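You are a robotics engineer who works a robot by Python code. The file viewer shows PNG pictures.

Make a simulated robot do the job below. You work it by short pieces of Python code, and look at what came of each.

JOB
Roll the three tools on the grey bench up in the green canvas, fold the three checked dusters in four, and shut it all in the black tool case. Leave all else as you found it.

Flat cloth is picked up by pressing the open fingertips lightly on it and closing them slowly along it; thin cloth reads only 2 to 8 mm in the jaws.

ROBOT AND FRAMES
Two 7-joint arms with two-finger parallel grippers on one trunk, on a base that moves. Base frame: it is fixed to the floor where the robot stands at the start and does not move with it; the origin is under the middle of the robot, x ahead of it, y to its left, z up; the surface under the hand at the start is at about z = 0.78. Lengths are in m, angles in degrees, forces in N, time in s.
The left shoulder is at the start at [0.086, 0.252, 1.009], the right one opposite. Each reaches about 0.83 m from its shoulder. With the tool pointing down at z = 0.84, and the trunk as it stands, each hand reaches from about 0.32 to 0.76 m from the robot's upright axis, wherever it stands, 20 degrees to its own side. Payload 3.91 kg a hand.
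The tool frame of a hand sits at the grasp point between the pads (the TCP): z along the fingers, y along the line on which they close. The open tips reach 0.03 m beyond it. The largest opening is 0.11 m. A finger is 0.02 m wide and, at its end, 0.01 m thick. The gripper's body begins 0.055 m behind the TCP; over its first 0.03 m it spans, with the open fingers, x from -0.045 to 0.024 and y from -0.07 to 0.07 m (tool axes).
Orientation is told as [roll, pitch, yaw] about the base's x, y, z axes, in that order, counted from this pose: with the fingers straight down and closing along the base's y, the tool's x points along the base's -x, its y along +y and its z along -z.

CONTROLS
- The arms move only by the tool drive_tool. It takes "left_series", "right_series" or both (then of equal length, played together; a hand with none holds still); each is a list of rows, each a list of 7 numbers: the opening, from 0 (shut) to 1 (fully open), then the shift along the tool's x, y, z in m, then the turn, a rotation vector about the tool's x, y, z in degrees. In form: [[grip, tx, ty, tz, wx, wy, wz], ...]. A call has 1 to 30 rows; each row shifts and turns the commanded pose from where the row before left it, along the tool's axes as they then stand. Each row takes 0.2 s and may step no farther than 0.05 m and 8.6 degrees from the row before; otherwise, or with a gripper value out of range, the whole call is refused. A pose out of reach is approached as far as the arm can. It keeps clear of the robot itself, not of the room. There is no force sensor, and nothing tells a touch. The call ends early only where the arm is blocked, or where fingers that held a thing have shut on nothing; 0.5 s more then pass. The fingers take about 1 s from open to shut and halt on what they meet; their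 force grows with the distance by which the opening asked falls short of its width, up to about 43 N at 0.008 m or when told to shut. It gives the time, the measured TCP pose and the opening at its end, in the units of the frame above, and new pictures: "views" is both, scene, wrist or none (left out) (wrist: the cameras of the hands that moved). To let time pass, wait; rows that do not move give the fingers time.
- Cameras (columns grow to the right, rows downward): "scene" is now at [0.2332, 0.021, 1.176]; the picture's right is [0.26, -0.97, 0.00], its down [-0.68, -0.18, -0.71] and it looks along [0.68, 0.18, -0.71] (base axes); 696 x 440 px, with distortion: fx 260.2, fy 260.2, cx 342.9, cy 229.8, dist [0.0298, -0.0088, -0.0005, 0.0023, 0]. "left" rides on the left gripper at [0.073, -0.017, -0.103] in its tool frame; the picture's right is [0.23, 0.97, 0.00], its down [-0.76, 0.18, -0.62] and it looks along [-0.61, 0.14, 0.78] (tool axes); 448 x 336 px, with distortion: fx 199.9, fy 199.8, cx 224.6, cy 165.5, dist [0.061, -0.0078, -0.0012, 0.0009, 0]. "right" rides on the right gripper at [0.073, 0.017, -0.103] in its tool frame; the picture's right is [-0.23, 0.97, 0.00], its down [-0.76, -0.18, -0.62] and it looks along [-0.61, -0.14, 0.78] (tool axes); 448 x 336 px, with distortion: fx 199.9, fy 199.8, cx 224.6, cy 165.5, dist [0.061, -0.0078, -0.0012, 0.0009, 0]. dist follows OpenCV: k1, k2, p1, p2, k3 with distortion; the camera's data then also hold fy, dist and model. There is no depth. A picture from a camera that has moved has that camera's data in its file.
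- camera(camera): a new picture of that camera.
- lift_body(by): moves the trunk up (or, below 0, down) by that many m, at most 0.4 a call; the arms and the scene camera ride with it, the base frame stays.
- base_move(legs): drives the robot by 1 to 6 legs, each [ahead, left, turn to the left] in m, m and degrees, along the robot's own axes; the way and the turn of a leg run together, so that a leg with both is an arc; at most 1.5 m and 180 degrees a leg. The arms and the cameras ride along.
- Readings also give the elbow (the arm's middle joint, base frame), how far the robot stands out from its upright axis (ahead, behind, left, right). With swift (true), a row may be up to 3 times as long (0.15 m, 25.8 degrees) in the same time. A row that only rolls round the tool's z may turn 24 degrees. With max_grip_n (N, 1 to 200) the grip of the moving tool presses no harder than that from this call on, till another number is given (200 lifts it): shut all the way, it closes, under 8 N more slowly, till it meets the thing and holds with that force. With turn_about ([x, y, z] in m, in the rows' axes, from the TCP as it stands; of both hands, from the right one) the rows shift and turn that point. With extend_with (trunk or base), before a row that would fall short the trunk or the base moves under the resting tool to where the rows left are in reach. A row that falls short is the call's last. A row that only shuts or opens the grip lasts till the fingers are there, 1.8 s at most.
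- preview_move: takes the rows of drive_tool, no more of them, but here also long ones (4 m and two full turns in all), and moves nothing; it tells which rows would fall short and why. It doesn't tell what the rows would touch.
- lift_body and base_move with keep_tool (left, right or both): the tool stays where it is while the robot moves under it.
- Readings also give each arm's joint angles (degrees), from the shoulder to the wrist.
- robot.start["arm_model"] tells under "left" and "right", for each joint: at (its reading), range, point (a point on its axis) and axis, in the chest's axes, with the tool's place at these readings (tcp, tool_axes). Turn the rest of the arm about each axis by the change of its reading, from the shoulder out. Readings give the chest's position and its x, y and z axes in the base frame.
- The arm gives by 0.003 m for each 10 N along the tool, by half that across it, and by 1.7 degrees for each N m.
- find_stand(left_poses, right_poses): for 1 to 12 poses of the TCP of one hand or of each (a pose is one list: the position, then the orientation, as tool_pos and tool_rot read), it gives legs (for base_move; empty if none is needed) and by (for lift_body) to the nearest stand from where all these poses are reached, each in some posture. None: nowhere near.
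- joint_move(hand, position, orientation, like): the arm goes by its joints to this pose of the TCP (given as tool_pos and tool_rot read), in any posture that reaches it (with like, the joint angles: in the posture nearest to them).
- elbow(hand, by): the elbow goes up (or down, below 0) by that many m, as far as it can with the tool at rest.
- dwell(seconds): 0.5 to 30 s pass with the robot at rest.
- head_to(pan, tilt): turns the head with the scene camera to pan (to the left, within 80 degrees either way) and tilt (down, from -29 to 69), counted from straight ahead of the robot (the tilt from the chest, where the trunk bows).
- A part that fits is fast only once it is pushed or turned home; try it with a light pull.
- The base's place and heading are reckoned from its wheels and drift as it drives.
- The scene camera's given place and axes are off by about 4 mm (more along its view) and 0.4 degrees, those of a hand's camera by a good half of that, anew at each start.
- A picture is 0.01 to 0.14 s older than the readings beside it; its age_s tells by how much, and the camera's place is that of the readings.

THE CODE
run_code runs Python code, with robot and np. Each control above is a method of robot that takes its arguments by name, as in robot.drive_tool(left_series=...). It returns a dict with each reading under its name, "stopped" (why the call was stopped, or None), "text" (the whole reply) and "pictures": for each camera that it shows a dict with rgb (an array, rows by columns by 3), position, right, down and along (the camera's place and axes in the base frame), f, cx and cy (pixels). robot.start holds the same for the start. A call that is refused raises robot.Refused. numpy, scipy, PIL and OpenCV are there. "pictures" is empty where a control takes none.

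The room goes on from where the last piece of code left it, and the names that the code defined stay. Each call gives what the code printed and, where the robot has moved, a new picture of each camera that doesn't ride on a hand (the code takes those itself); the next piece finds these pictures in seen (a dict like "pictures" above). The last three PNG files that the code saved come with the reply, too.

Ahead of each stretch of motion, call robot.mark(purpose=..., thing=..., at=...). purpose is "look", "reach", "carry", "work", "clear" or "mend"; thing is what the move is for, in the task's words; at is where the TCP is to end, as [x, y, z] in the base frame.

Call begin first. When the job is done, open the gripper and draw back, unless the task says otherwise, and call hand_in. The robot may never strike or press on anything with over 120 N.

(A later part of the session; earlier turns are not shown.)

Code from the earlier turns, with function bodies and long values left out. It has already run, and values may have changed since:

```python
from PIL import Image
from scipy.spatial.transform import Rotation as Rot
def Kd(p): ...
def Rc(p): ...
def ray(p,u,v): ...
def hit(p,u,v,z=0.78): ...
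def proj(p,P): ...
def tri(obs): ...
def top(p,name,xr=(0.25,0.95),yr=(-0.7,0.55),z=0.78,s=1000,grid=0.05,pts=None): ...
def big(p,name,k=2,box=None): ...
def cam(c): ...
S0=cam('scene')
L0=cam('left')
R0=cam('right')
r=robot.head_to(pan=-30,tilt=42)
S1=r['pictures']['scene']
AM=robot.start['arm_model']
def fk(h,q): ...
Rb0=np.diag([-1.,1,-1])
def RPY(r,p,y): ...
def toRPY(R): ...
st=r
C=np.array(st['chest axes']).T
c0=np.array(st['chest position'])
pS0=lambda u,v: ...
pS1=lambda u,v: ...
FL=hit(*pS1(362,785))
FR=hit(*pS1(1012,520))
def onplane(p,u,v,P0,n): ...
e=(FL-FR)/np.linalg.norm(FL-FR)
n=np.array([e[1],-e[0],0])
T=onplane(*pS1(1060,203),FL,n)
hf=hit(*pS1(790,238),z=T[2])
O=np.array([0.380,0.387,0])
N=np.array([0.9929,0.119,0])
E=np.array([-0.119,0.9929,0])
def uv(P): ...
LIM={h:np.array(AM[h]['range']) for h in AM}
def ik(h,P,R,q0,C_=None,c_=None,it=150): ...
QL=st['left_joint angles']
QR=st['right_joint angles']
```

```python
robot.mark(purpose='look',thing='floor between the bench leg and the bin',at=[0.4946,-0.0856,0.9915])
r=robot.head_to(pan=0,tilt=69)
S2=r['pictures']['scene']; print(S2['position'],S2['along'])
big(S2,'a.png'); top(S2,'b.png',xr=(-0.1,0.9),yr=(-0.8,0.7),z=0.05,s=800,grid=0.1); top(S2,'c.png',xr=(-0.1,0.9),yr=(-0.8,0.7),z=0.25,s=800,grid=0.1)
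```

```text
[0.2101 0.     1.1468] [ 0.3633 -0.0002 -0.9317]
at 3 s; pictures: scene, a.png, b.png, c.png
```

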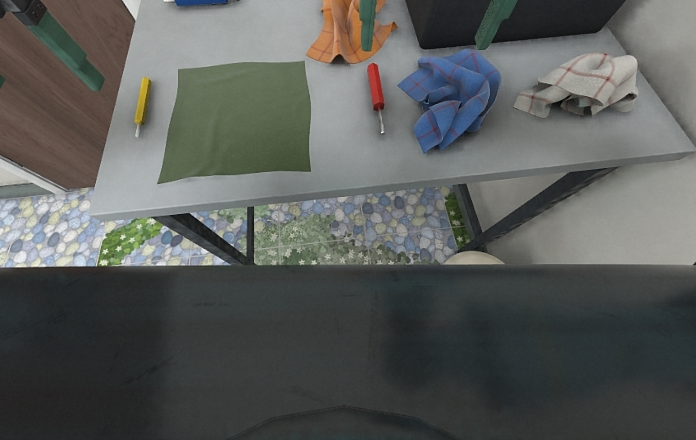

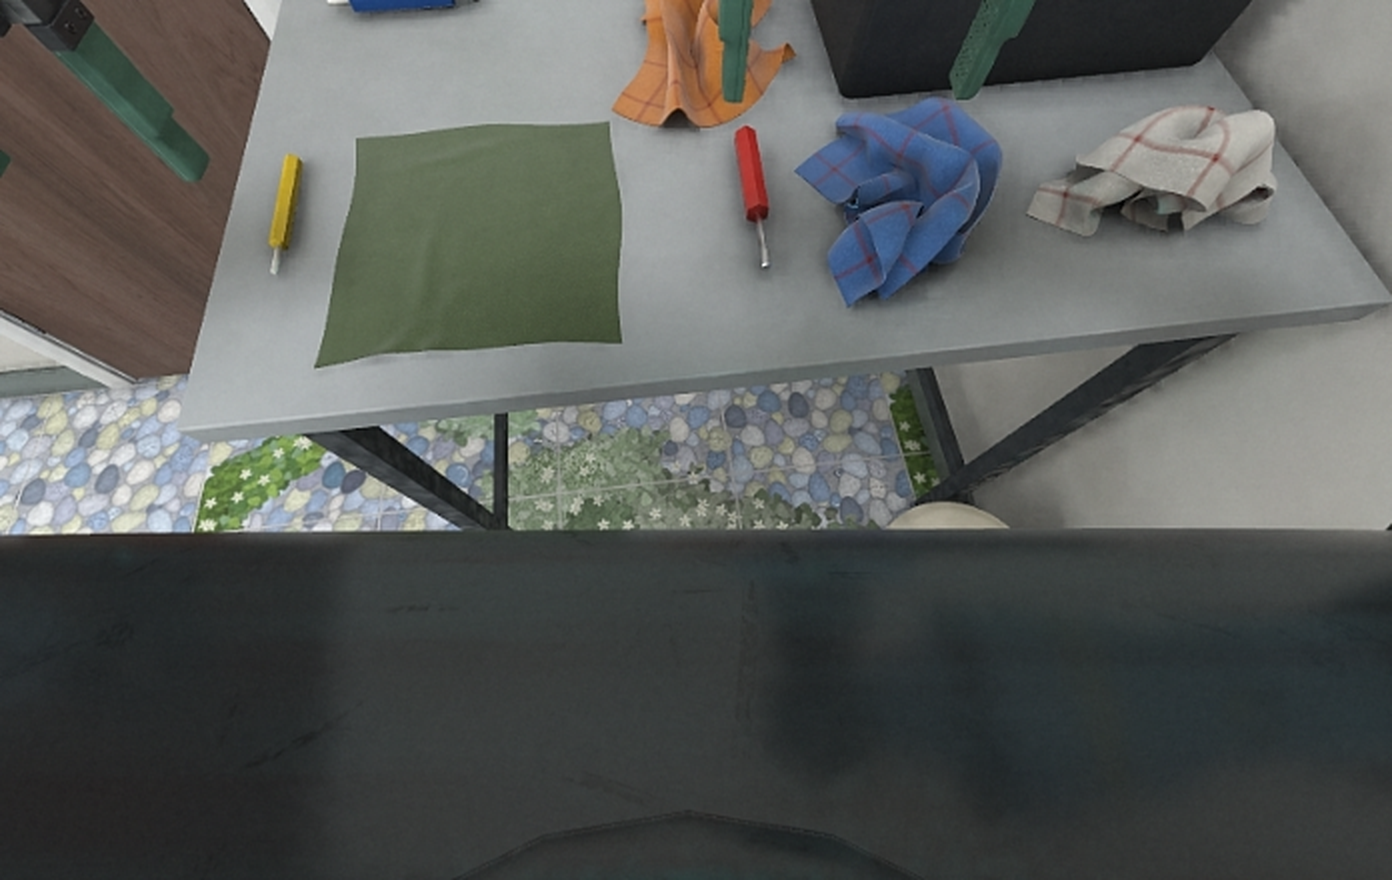

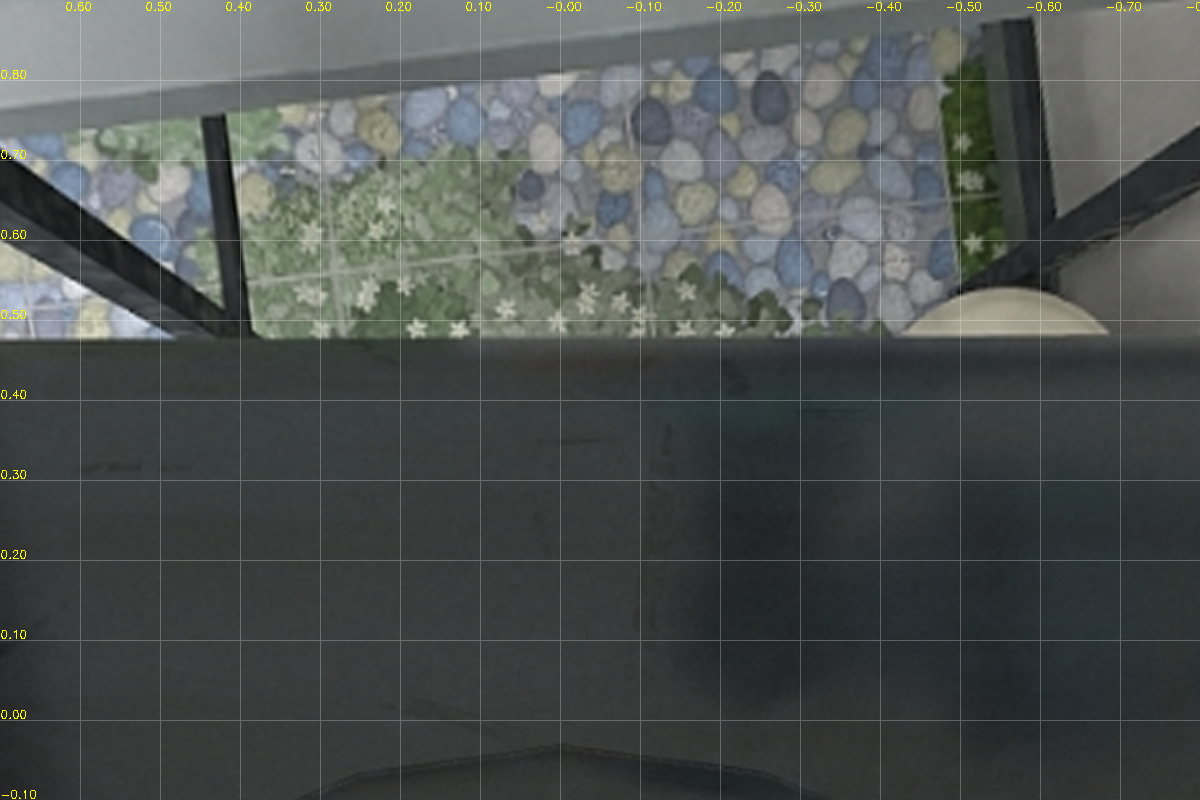

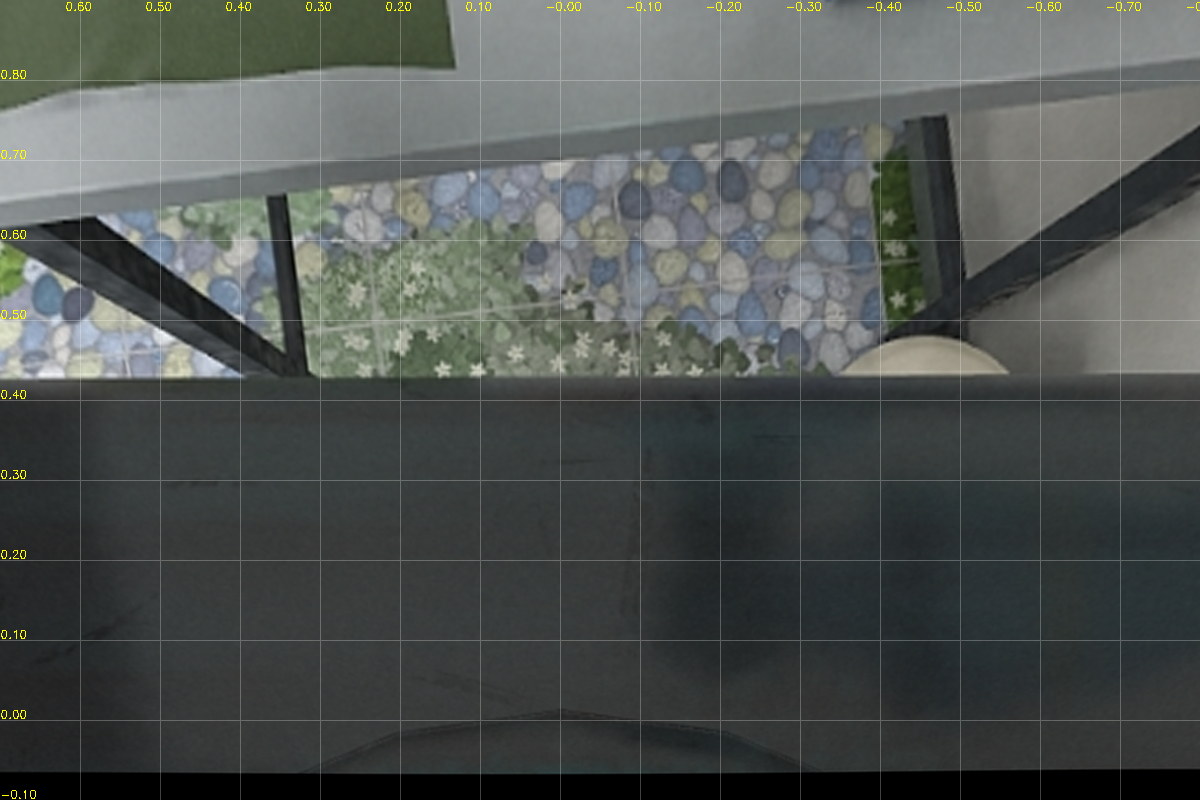

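```python
a=top(R0,None,xr=(-0.1,0.8),yr=(-0.8,0.1),z=0.0,s=700,grid=0.1); b=top(R0,None,xr=(-0.1,0.8),yr=(-0.8,0.1),z=0.28,s=700,grid=0.1)
Image.fromarray(np.hstack([a,b])).save('a.png')
a=top(S1,None,xr=(-0.1,0.8),yr=(-0.8,0.1),z=0.0,s=700,grid=0.1); b=top(S1,None,xr=(-0.1,0.8),yr=(-0.8,0.1),z=0.28,s=700,grid=0.1)
Image.fromarray(np.hstack([a,b])).save('b.png')
big(S1,'c.png',6,(330,300,520,440))
```

```text
at 3 s; pictures: a.png, b.png, c.png
```

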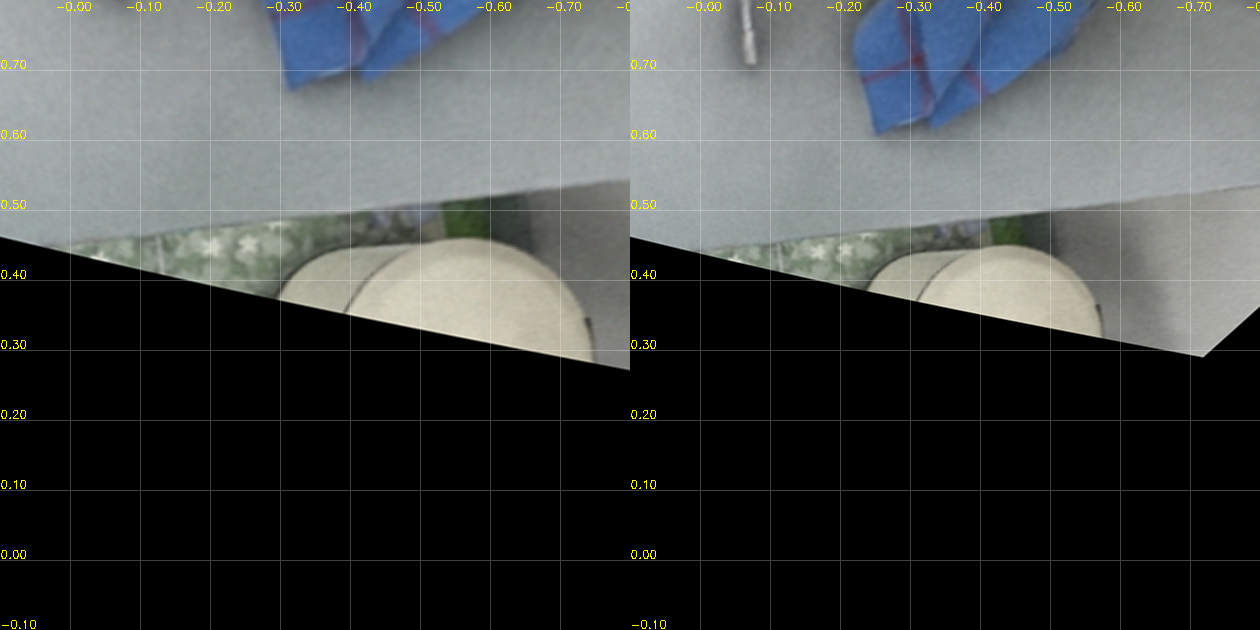

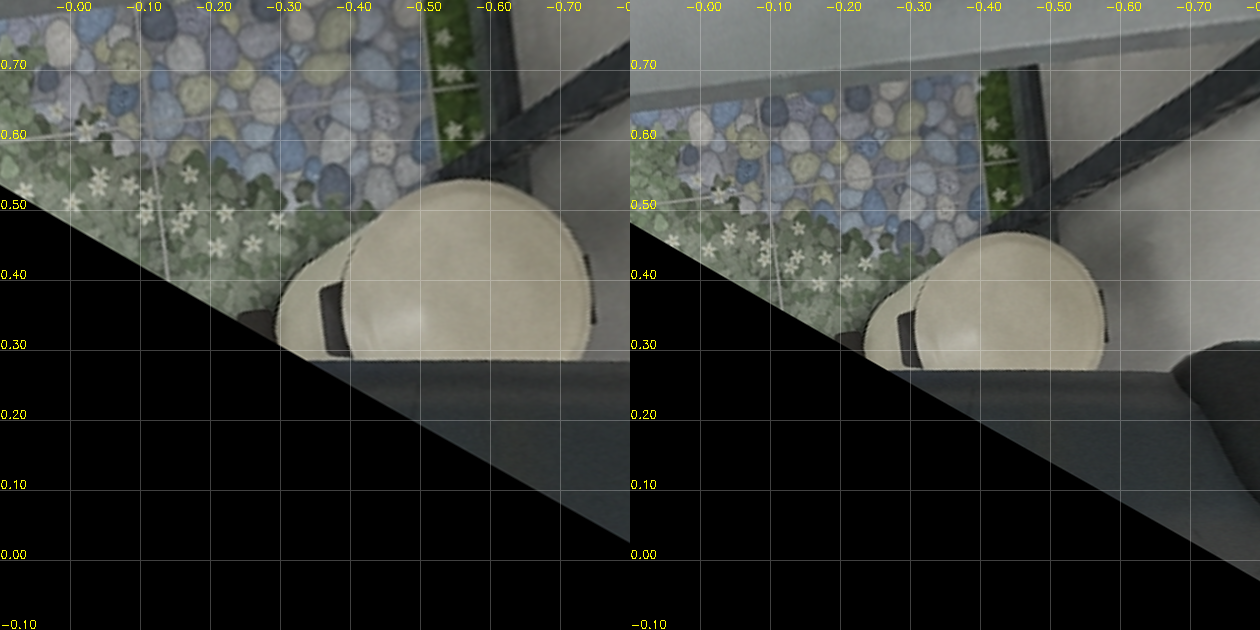

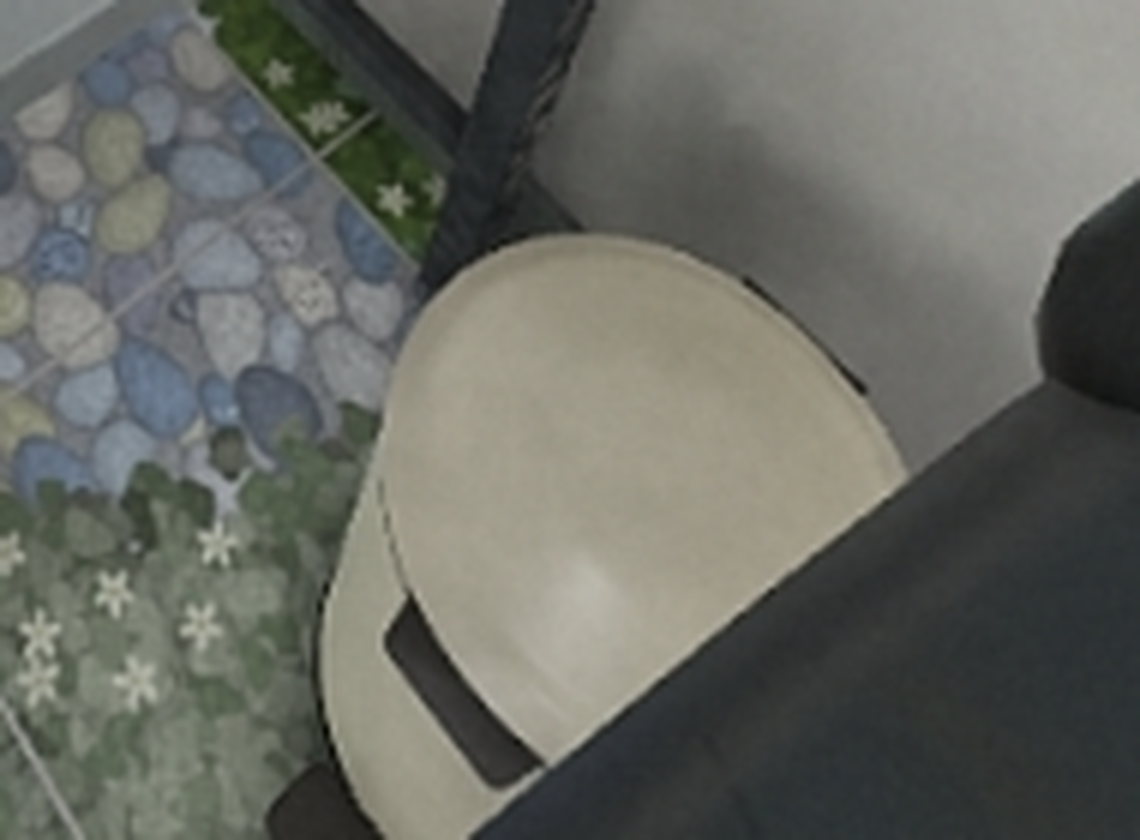

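```python
st=r
def pose(h,s=None):
    s=s or st; return np.array(s[h+'_tool_pos'],float),RPY(*s[h+'_tool_rot'])
def rowto(P0,R0_,P1,R1,g): return [float(g)]+list(map(float,R0_.T@(np.array(P1)-P0)))+list(map(float,Rot.from_matrix(R0_.T@R1).as_rotvec(degrees=True)))
def pv(h,P,rpy):
    P0,R0_=pose(h); o=robot.preview_move(**{h+'_series':[rowto(P0,R0_,P,RPY(*rpy),1)]}); return o['text']
for x in (0.70,0.74,0.78,0.82,0.86,0.90):
    print(x,pv('left',[x,0.3,0.81],(0,0,60)))
print(pv('right',[0.8156,-0.349,0.985],(0,0,-83)))
print(pv('right',[0.8156,-0.349,0.985],(0,-45,0)))
for x in (0.74,0.78,0.82,0.86):
    print(x,robot.find_stand(left_poses=[[x,0.3,0.81,0,0,60]])['text'])
```

```text
0.7 every row is in reach
0.74 left hand would fall short: row 1 (row 1: the arm is stretched; short by 0.015 m and 3.0 degrees; the last pose is in reach with the trunk moved by -0.1 m; with extend_with the robot looks for a place from which the rows are in reach)
0.78 left hand would fall short: row 1 (row 1: the arm is stretched; short by 0.06 m and 11.0 degrees; no clear posture reaches the last pose from here; it does with the base 0.1 m ahead and 0.0 to the left; with extend_with the robot looks for a place from which the rows are in reach)
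0.82 left hand would fall short: row 1 (row 1: the arm is stretched; short by 0.103 m and 17.0 degrees; no clear posture reaches the last pose from here; it does with the base 0.2 m ahead and 0.0 to the left; with extend_with the robot looks for a place from which the rows are in reach)
0.86 left hand would fall short: row 1 (row 1: the arm is stretched; short by 0.145 m and 21.0 degrees; no clear posture reaches the last pose from here; it does with the base 0.2 m ahead and 0.0 to the left; with extend_with the robot looks for a place from which the rows are in reach)
0.9 left hand would fall short: row 1 (row 1: the arm is stretched; short by 0.187 m and 25.0 degrees; no clear posture reaches the last pose from here; it does with the base 0.2 m ahead and 0.0 to the left and the trunk moved by -0.15; with extend_with the robot looks for a place from which the rows are in reach)
right hand would fall short: row 1 (row 1: the arm is stretched; short by 0.14 m and 28.0 degrees; no clear posture reaches the last pose from here; it does with the base 0.2 m ahead and 0.0 to the left; with extend_with the robot looks for a place from which the rows are in reach)
every row is in reach
0.74 legs: [[0.15, 0.075, 0.0]]
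by: 0.0
0.78 legs: [[0.225, 0.075, 0.0]]
by: 0.0
0.82 legs: [[0.225, 0.075, 0.0]]
by: 0.0
0.86 legs: [[0.225, 0.075, 0.0], [0.0, 0.0, -15.0]]
by: 0.0
at 3 s; pictures: scene
```

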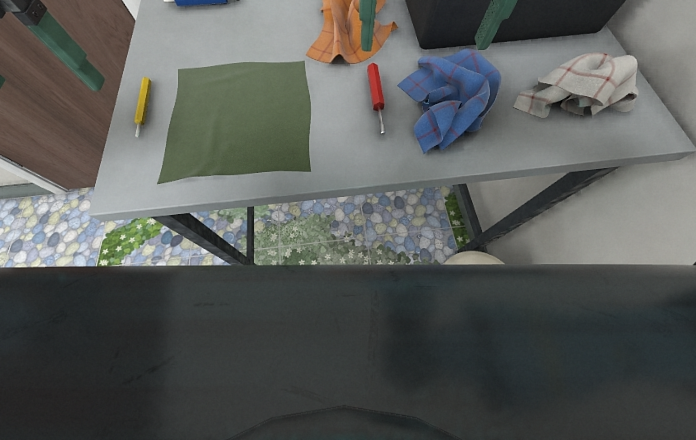

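```python
from scipy.spatial.transform import Slerp
CMD={h:[*pose(h),1.0] for h in ('left','right')}
def sync(s):
    global st; st=s
    for h in CMD: CMD[h][0],CMD[h][1]=pose(h,s)
def show(s,hs=('left','right')):
    print('t',s['time'],'stopped',s['stopped'])
    for h in hs: print(' ',h,s[h+'_tool_pos'],s[h+'_tool_rot'],'gap',s[h+'_finger_gap'],'q',s[h+'_joint angles'],'err',np.round(np.array(s[h+'_tool_pos'])-CMD[h][0],4))
def W(P=None,R=None,g=None): return (P,R,g)
def mix(a,b,t):
    return [a[0]+(b[0]-a[0])*t, a[1]@Rot.from_rotvec(Rot.from_matrix(a[1].T@b[1]).as_rotvec()*t).as_matrix(), a[2]+(b[2]-a[2])*t]
def plan(left=None,right=None,v=0.042,w=7.8,blend=0.04,vend=0.35,vstart=0.4,gv=0.25):
    ser={h:s for h,s in (('left',left),('right',right)) if s is not None}
    n=max(len(s) for s in ser.values()); K={}
    for h,s in ser.items():
        k=[[CMD[h][0].copy(),CMD[h][1].copy(),CMD[h][2]]]
        for i in range(n):
            P,R,g=s[i] if i<len(s) and s[i] is not None else (None,None,None)
            if R is not None and np.shape(R)==(3,): R=RPY(*R)
            k.append([k[-1][0] if P is None else np.array(P,float),k[-1][1] if R is None else R,k[-1][2] if g is None else g])
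        K[h]=k
    def cost(a,b): return max(np.linalg.norm(a[0]-b[0])/v,np.degrees(Rot.from_matrix(a[1].T@b[1]).magnitude())/w,abs(a[2]-b[2])/gv)
    Ls=[max(max(np.linalg.norm(K[h][i][0]-K[h][i+1][0]) for h in K),1e-6) for i in range(n)]
    D={h:[] for h in K}
    for h,k in K.items():
        for i in range(n):
            f0=0 if i==0 else min(0.5,blend/Ls[i]); f1=0 if i==n-1 else min(0.5,blend/Ls[i])
            for t in np.linspace(f0,1-f1,25): D[h].append(mix(k[i],k[i+1],t))
            if i<n-1:
                A=mix(k[i],k[i+1],1-f1);B=mix(k[i+1],k[i+2],min(0.5,blend/Ls[i+1]))
                for t in np.linspace(0,1,14)[1:-1]: D[h].append(mix(mix(A,k[i+1],t),mix(k[i+1],B,t),t))
    m=len(next(iter(D.values())))
    s=np.r_[0,np.cumsum([max(cost(D[h][j],D[h][j+1]) for h in D)+1e-9 for j in range(m-1)])]
    ss=np.linspace(0,s[-1],400); sp=np.minimum(1,np.minimum(np.sqrt(vstart**2+0.8*ss),np.sqrt(vend**2+0.6*(s[-1]-ss))))
    tt=np.r_[0,np.cumsum(np.diff(ss)/(0.5*(sp[1:]+sp[:-1])))]; nr=max(1,int(np.ceil(tt[-1])))
    out={h:[] for h in D}
    for t in np.linspace(0,tt[-1],nr+1)[1:]:
        si=np.interp(t,tt,ss); j=min(m-2,np.searchsorted(s,si,side='right')-1); f=min(1,(si-s[j])/(s[j+1]-s[j]))
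        for h in D: out[h].append(mix(D[h][j],D[h][j+1],f))
    return out
def torows(out,a=0,b=None):
    rows={}
    for h,l in out.items():
        pr=CMD[h] if a==0 else l[a-1]; rr=[]
        for q in l[a:b]: rr.append(rowto(pr[0],pr[1],q[0],q[1],float(np.clip(q[2],0,1)))); pr=q
        rows[h+'_series']=rr
    return rows
def check(out):
    n=len(next(iter(out.values()))); k=int(np.ceil(n/30))
    idx=sorted(set(list(range(k-1,n,k))+[n-1]))[-30:]
    return robot.preview_move(**torows({h:[l[i] for i in idx] for h,l in out.items()}))['text']
def run(out,views='none',force=False,**kw):
    global st
    if not force:
        t=check(out)
        if 'every row is in reach' not in t: raise Exception('PREVIEW: '+t)
    n=len(next(iter(out.values()))); k=int(np.ceil(n/30)); cuts=[int(round(i*n/k)) for i in range(k+1)]
    allrows=[torows(out,a,b) for a,b in zip(cuts[:-1],cuts[1:])]
    for rows,b in zip(allrows,cuts[1:]):
        s=robot.drive_tool(**rows,views=views if b==n else 'none',**kw); st=s
        for h,l in out.items(): CMD[h]=[l[b-1][0].copy(),l[b-1][1].copy(),float(np.clip(l[b-1][2],0,1))]
        if s['stopped']:
            print(s['text']); show(s); sync(s); raise Exception('STOPPED '+str(s['stopped']))
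    show(s,list(out)); return s
def go(left=None,right=None,views='none',force=False,kw={},**k): return run(plan(left,right,**k),views,force,**kw)
def grip(left=None,right=None,**kw):
    return run({h:[[CMD[h][0],CMD[h][1],g]] for h,g in (('left',left),('right',right)) if g is not None},force=True,**kw)
def mark(p,t,at): robot.mark(purpose=p,thing=t,at=[float(x) for x in at])
mark('look','base clearance, on the way to the blue tool',[0.43,0.22,0.95])
s=go(left=[W([0.43,0.22,0.95],(0,0,95),0.45)],views='wrist')
L1=s['pictures']['left']; big(L1,'a.png',2.5)
a=top(L1,None,xr=(-0.4,0.6),yr=(-0.1,0.8),z=0.0,s=700,grid=0.1); b=top(L1,None,xr=(-0.4,0.6),yr=(-0.1,0.8),z=0.2,s=700,grid=0.1)
Image.fromarray(np.hstack([a,b])).save('b.png'); print(L1['position'])
```

```text
t 6.2 stopped None
  left [0.4299, 0.2199, 0.9497] [0.0, -0.1, 95.1] gap 0.049 q [154.1, 51.4, -99.7, 120.7, -68.1, 92.4, -16.7] err [-0.0001 -0.0001 -0.0003]
[0.4543 0.1483 1.0525]
at 6 s; pictures: scene, a.png, b.png
```

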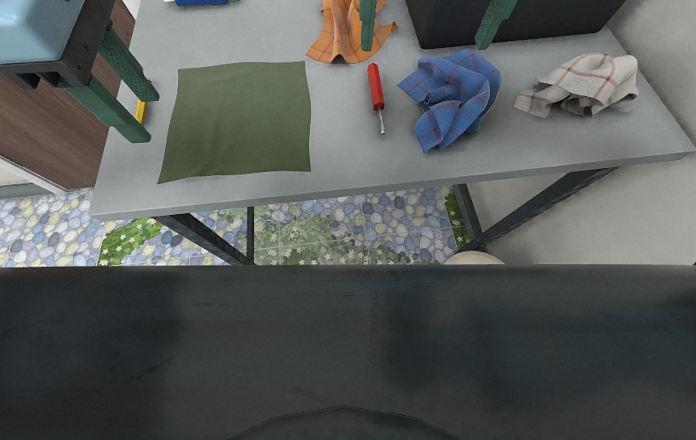

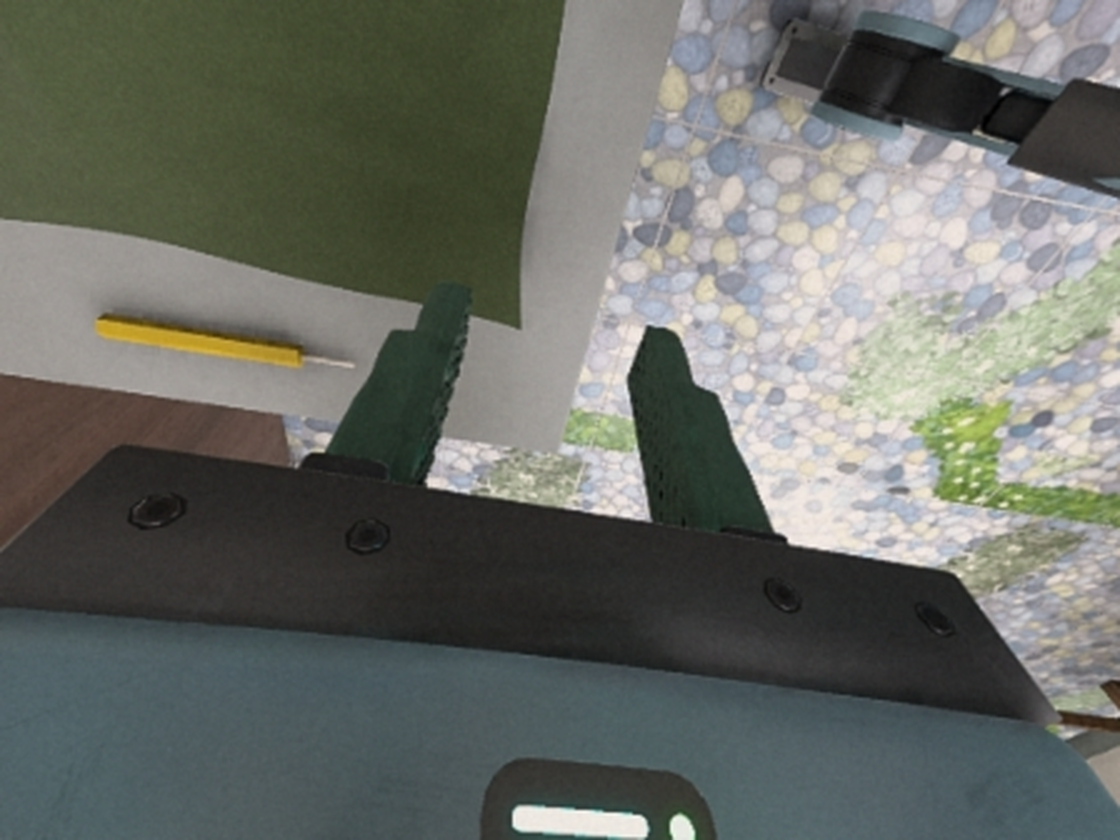

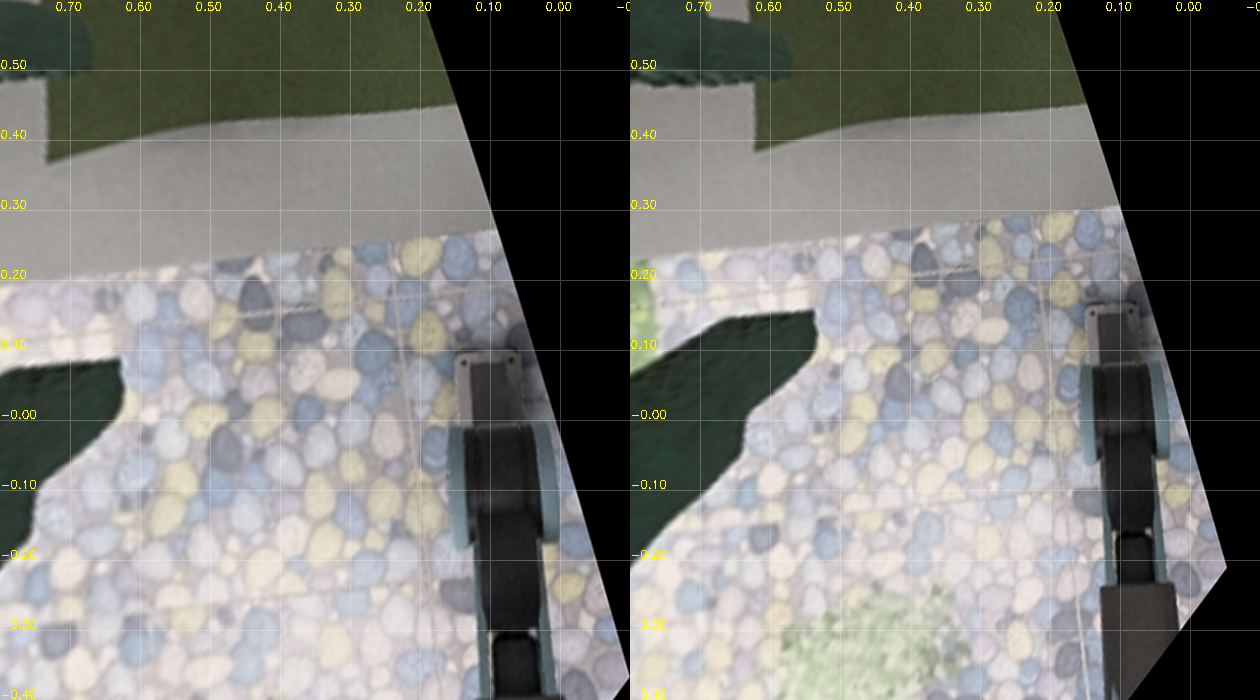

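```python
mark('reach','blue tool and black tool case',[0.62,0.23,0.95])
robot.head_to(pan=-12,tilt=48)
s=robot.base_move(legs=[[0.22,-0.048,6.8]]); print(s['text']); sync(s)
S3=s['pictures']['scene']; big(S3,'a.png'); top(S3,'b.png',xr=(0.35,1.1))
big(cam('right'),'c.png')
```

```text
time: 11.8
left_tool_pos: [0.4971, 0.2225, 0.95]
left_tool_rot: [0.0, -0.1, 97.4]
left_finger_gap: 0.049
left_joint angles: [154.1, 51.5, -99.7, 120.7, -68.1, 92.3, -16.8]
left_elbow: [0.3461, 0.4903, 1.1158]
right_tool_pos: [0.5749, -0.0799, 0.9914]
right_tool_rot: [0.5, -0.2, 2.6]
right_finger_gap: 0.11
right_joint angles: [146.4, 25.4, -87.8, 96.2, -69.6, 98.3, -107.4]
right_elbow: [0.47, -0.367, 1.124]
trunk travel left (down, up): [-0.269, 0.245]
robot x, y, heading: [0.0797, -0.0186, 2.6]
stands out: [0.54, 0.32, 0.56, 0.43]
chest position: [0.1462, -0.0125, 1.0211]
chest axes: [[0.8162, 0.0346, -0.5768], [-0.0423, 0.9991, 0.0], [0.5763, 0.0244, 0.8169]]
head pan, tilt: [-12.0, 48.0]
stopped in leg 1: the robot was blocked (the scanner: something stands in the base's way); the commanded pose is now the measured one
at 12 s; pictures: scene, a.png, b.png, c.png
```

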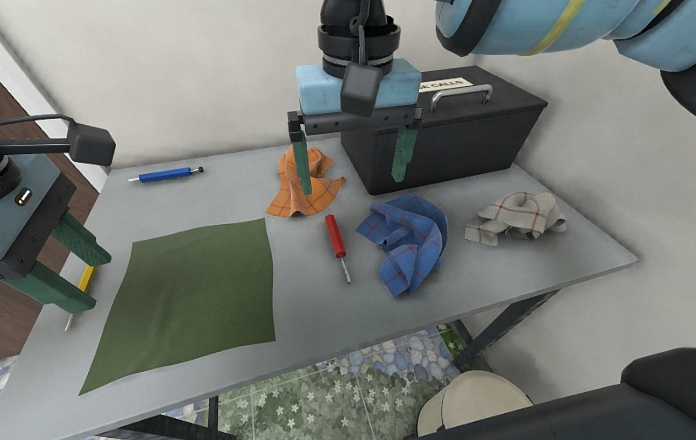

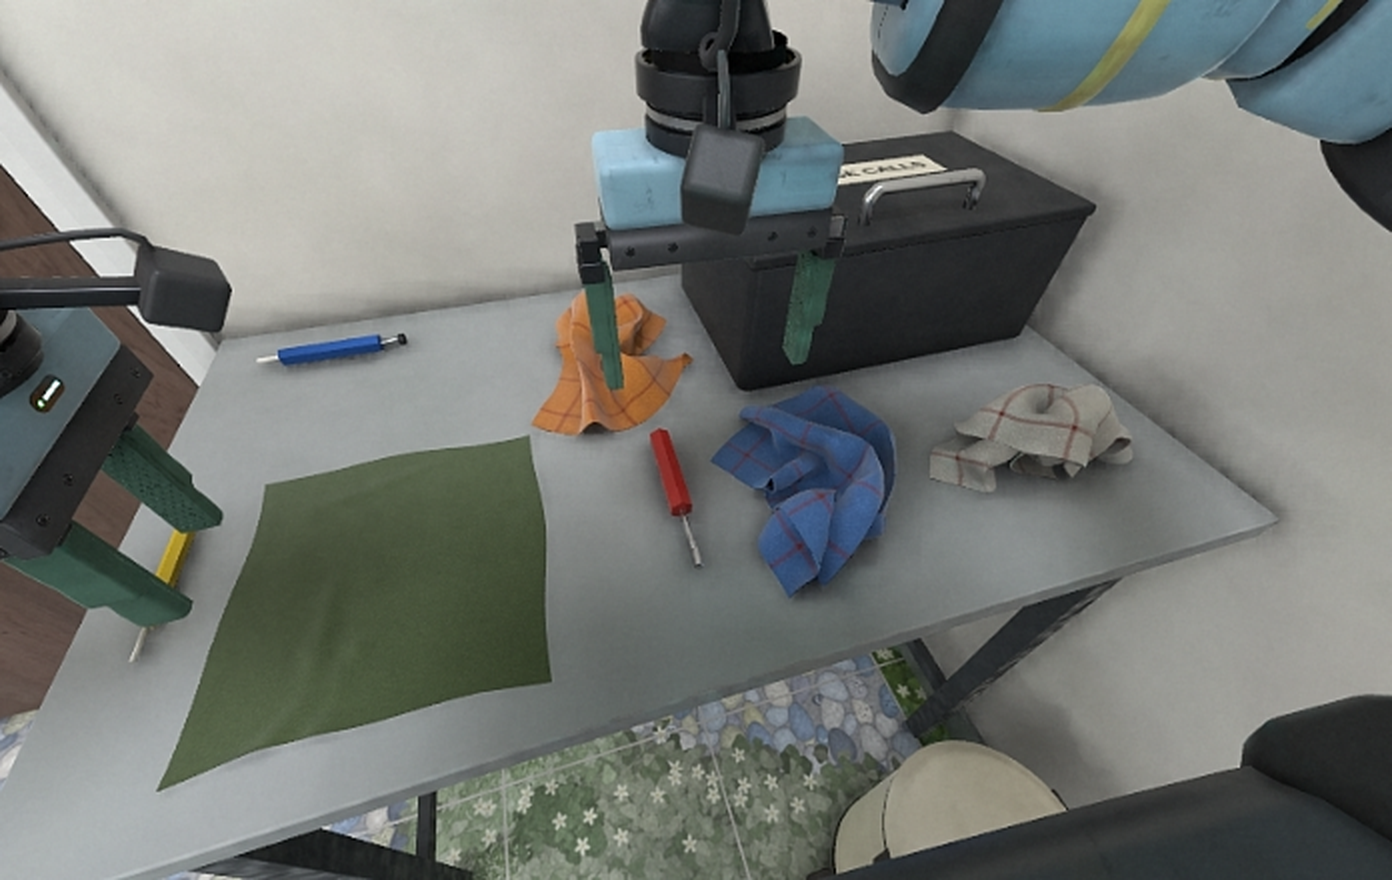

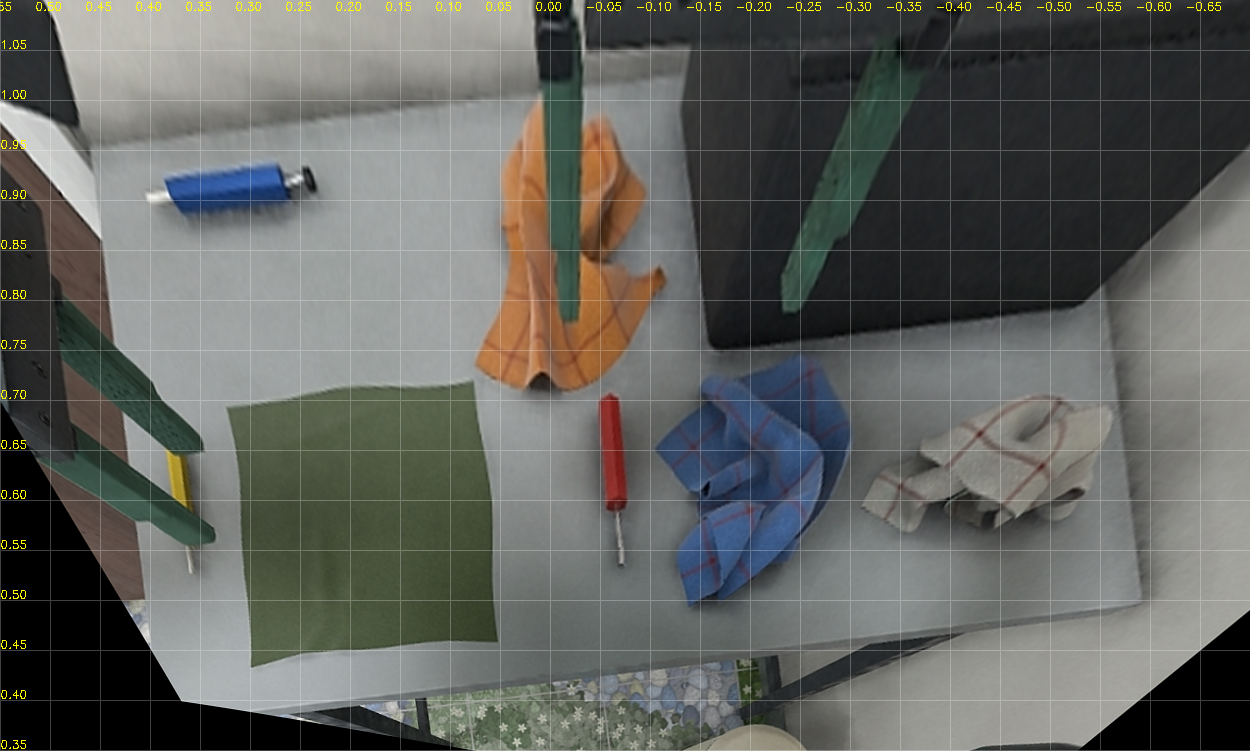

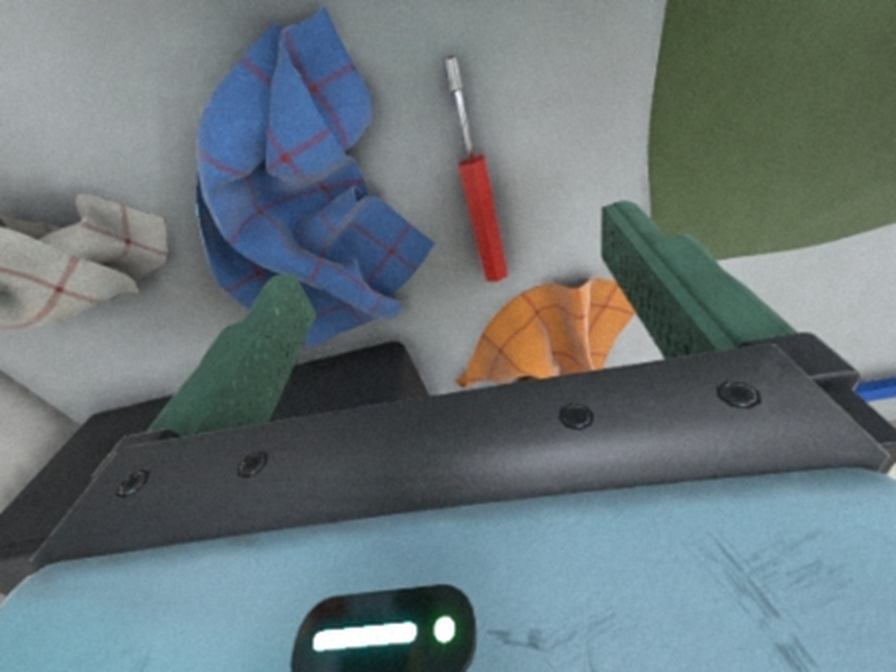

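```python
mark('reach','blue tool and black tool case',[0.61,0.35,0.95])
s=robot.base_move(legs=[[0.05,0.09,4.2],[0.085,0.0,0.0]]); print(s['text']); sync(s)
S4=s['pictures']['scene']; big(S4,'a.png'); top(S4,'b.png',xr=(0.35,1.1))
```

```text
time: 14.5
left_tool_pos: [0.6021, 0.3557, 0.9501]
left_tool_rot: [0.0, -0.1, 101.6]
left_finger_gap: 0.049
left_joint angles: [154.1, 51.5, -99.7, 120.7, -68.1, 92.4, -16.8]
left_elbow: [0.4319, 0.6119, 1.1161]
right_tool_pos: [0.7015, 0.0596, 0.9918]
right_tool_rot: [0.5, -0.2, 6.8]
right_finger_gap: 0.11
right_joint angles: [146.4, 25.3, -87.8, 96.2, -69.6, 98.3, -107.4]
right_elbow: [0.6181, -0.2341, 1.1242]
trunk travel left (down, up): [-0.269, 0.245]
robot x, y, heading: [0.201, 0.0859, 6.5]
stands out: [0.54, 0.32, 0.56, 0.43]
chest position: [0.2693, 0.0959, 1.0209]
chest axes: [[0.8118, 0.0935, -0.5764], [-0.1145, 0.9934, 0.0], [0.5726, 0.066, 0.8171]]
head pan, tilt: [-12.0, 48.0]
at 14 s; pictures: scene, a.png, b.png
```

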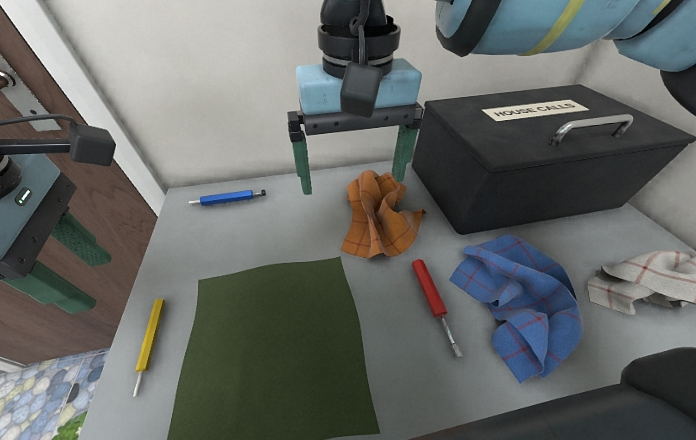

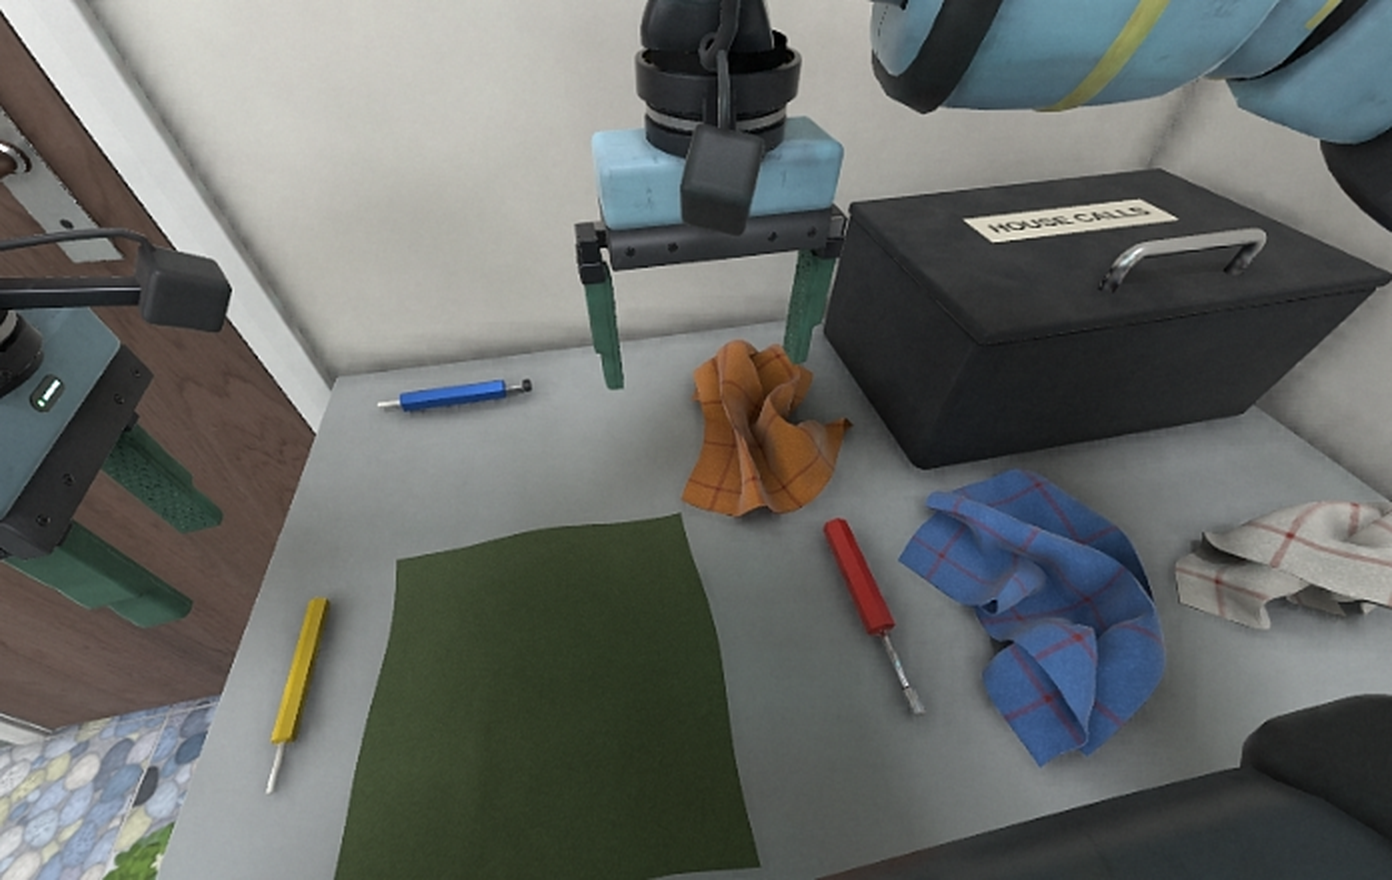

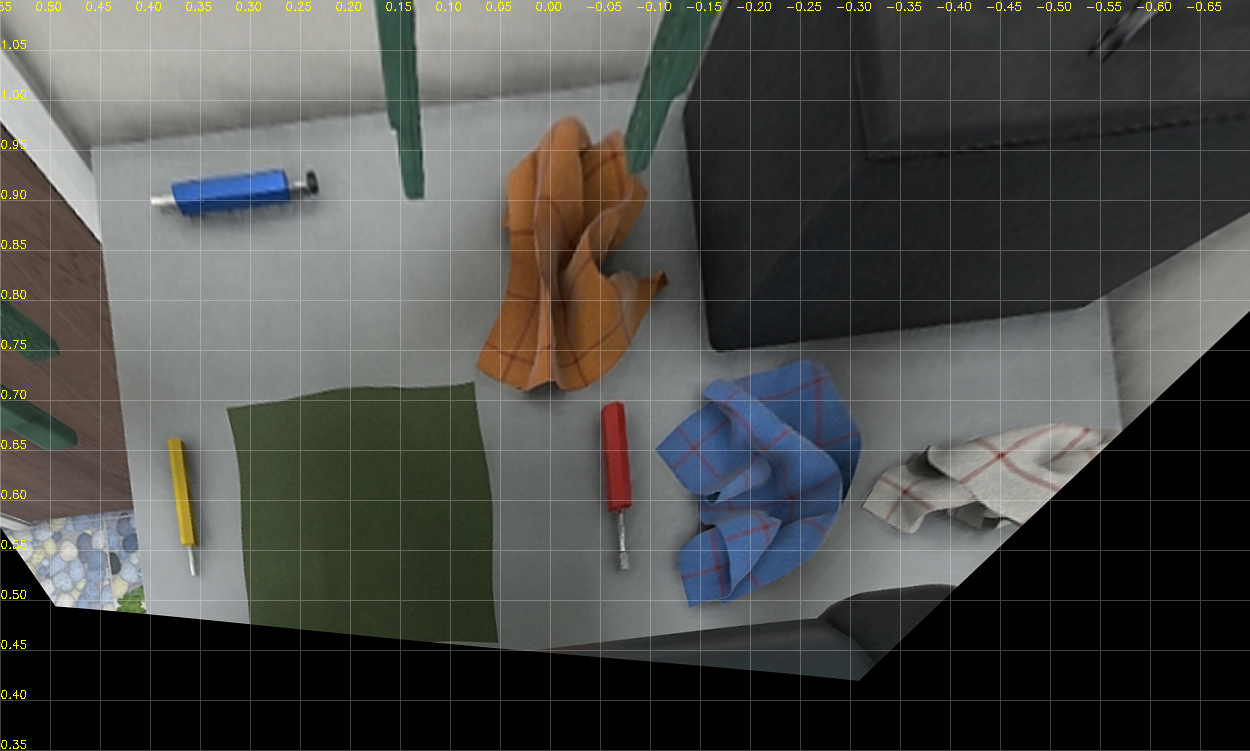

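```python
def ob(p,u,v,k=2,box=(0,0)): return (p,box[0]+(u+0.5)/k-0.5,box[1]+(v+0.5)/k-0.5)
def T(nm,*o):
    X,er=tri(o); print(nm,X,'uv',uv(X),np.round(er,4)); return X
T('top BR',ob(S4,1160,169),ob(S3,951,131),ob(S0,1055,128,5,(440,80)))
T('top FR',ob(S3,1096,207),ob(S1,1060,203,6,(220,80)),ob(S4,1394,276))
T('foot L',ob(S4,1107,288),ob(S3,864,221),ob(S1,548,305,6,(220,80)))
T('foot R',ob(S4,1235,270),ob(S3,970,206),ob(S1,790,238,6,(220,80)))
T('bot FL',ob(S4,921,468),ob(S3,743,389),ob(S0,190,660,5,(440,80)))
for nm,(u,v) in dict(BL=(849,204),FL=(977,337)).items(): print(nm,uv(hit(*ob(S4,u,v),z=0.937)))
T('red tip',ob(S4,920,713),ob(S3,699,566),ob(S0,869,558),ob(R0,478,187))
T('yel tip',ob(S4,269,792),ob(S0,445,476),ob(L0,437,219),ob(L1,353,366,2.5))
T('blue tip',ob(S4,378,405),ob(S0,559,301),ob(S3,257,361))
T('canvas fl',ob(S4,397,561),ob(S0,545,389),ob(S3,265,485),ob(L0,368,377))
T('canvas fr',ob(S4,680,513),ob(S0,743,408),ob(S3,528,436),ob(S2,609,122))
T('canvas nr',ob(S4,760,866),ob(S0,718,600),ob(S3,551,681),ob(S2,622,343))
T('canvas nl',ob(S0,443,562),ob(S3,160,789),ob(S2,316,367),ob(L1,521,328,2.5))
im=Image.fromarray(np.clip((S4['rgb']/255.)**0.6*255,0,255).astype(np.uint8)).crop((400,70,696,250)).resize((1480,900),Image.LANCZOS); im.save('a.png')
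top(S4,'b.png',xr=(0.5,0.96),yr=(-0.12,0.44),z=0.79,s=2500,grid=0.02)
```

```text
top BR [ 1.0253 -0.4941  0.944 ] uv [ 0.5358 -0.9517  0.944 ] [0.0006 0.0005 0.0009]
top FR [ 0.7903 -0.5315  0.9395] uv [ 0.298  -0.9608  0.9395] [0.0014 0.001  0.0004]
foot L [ 0.7934 -0.2819  0.9431] uv [ 0.3309 -0.7133  0.9431] [0.0006 0.001  0.0005]
foot R [ 0.8061 -0.4001  0.9439] uv [ 0.3294 -0.8322  0.9439] [0.0003 0.0006 0.0005]
bot FL [ 0.7427 -0.159   0.7891] uv [ 0.2952 -0.5853  0.7891] [0.0007 0.0015 0.0022]
BL [ 0.5465 -0.586   0.937 ]
FL [ 0.2996 -0.5802  0.937 ]
red tip [ 0.528  -0.0688  0.7923] uv [ 0.0927 -0.4702  0.7923] [0.0007 0.0013 0.0031 0.0013]
yel tip [0.5215 0.3485 0.793 ] uv [ 0.1359 -0.0551  0.793 ] [0.0008 0.0011 0.0014 0.0017]
blue tip [0.884  0.3903 0.7913] uv [ 0.5008 -0.0567  0.7913] [0.0008 0.0009 0.0005]
canvas fl [0.6849 0.3177 0.7887] uv [ 0.2945 -0.105   0.7887] [0.0001 0.0015 0.0015 0.0021]
canvas fr [0.7172 0.0778 0.7806] uv [ 0.298  -0.3471  0.7806] [0.0012 0.002  0.     0.0016]
canvas nr [0.4583 0.0529 0.7817] uv [ 0.038  -0.3411  0.7817] [0.0004 0.0022 0.0005 0.0019]
canvas nl [0.4326 0.2963 0.7837] uv [ 0.0414 -0.0963  0.7837] [0.0019 0.0013 0.0012 0.0008]
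at 14 s; pictures: a.png, b.png
```

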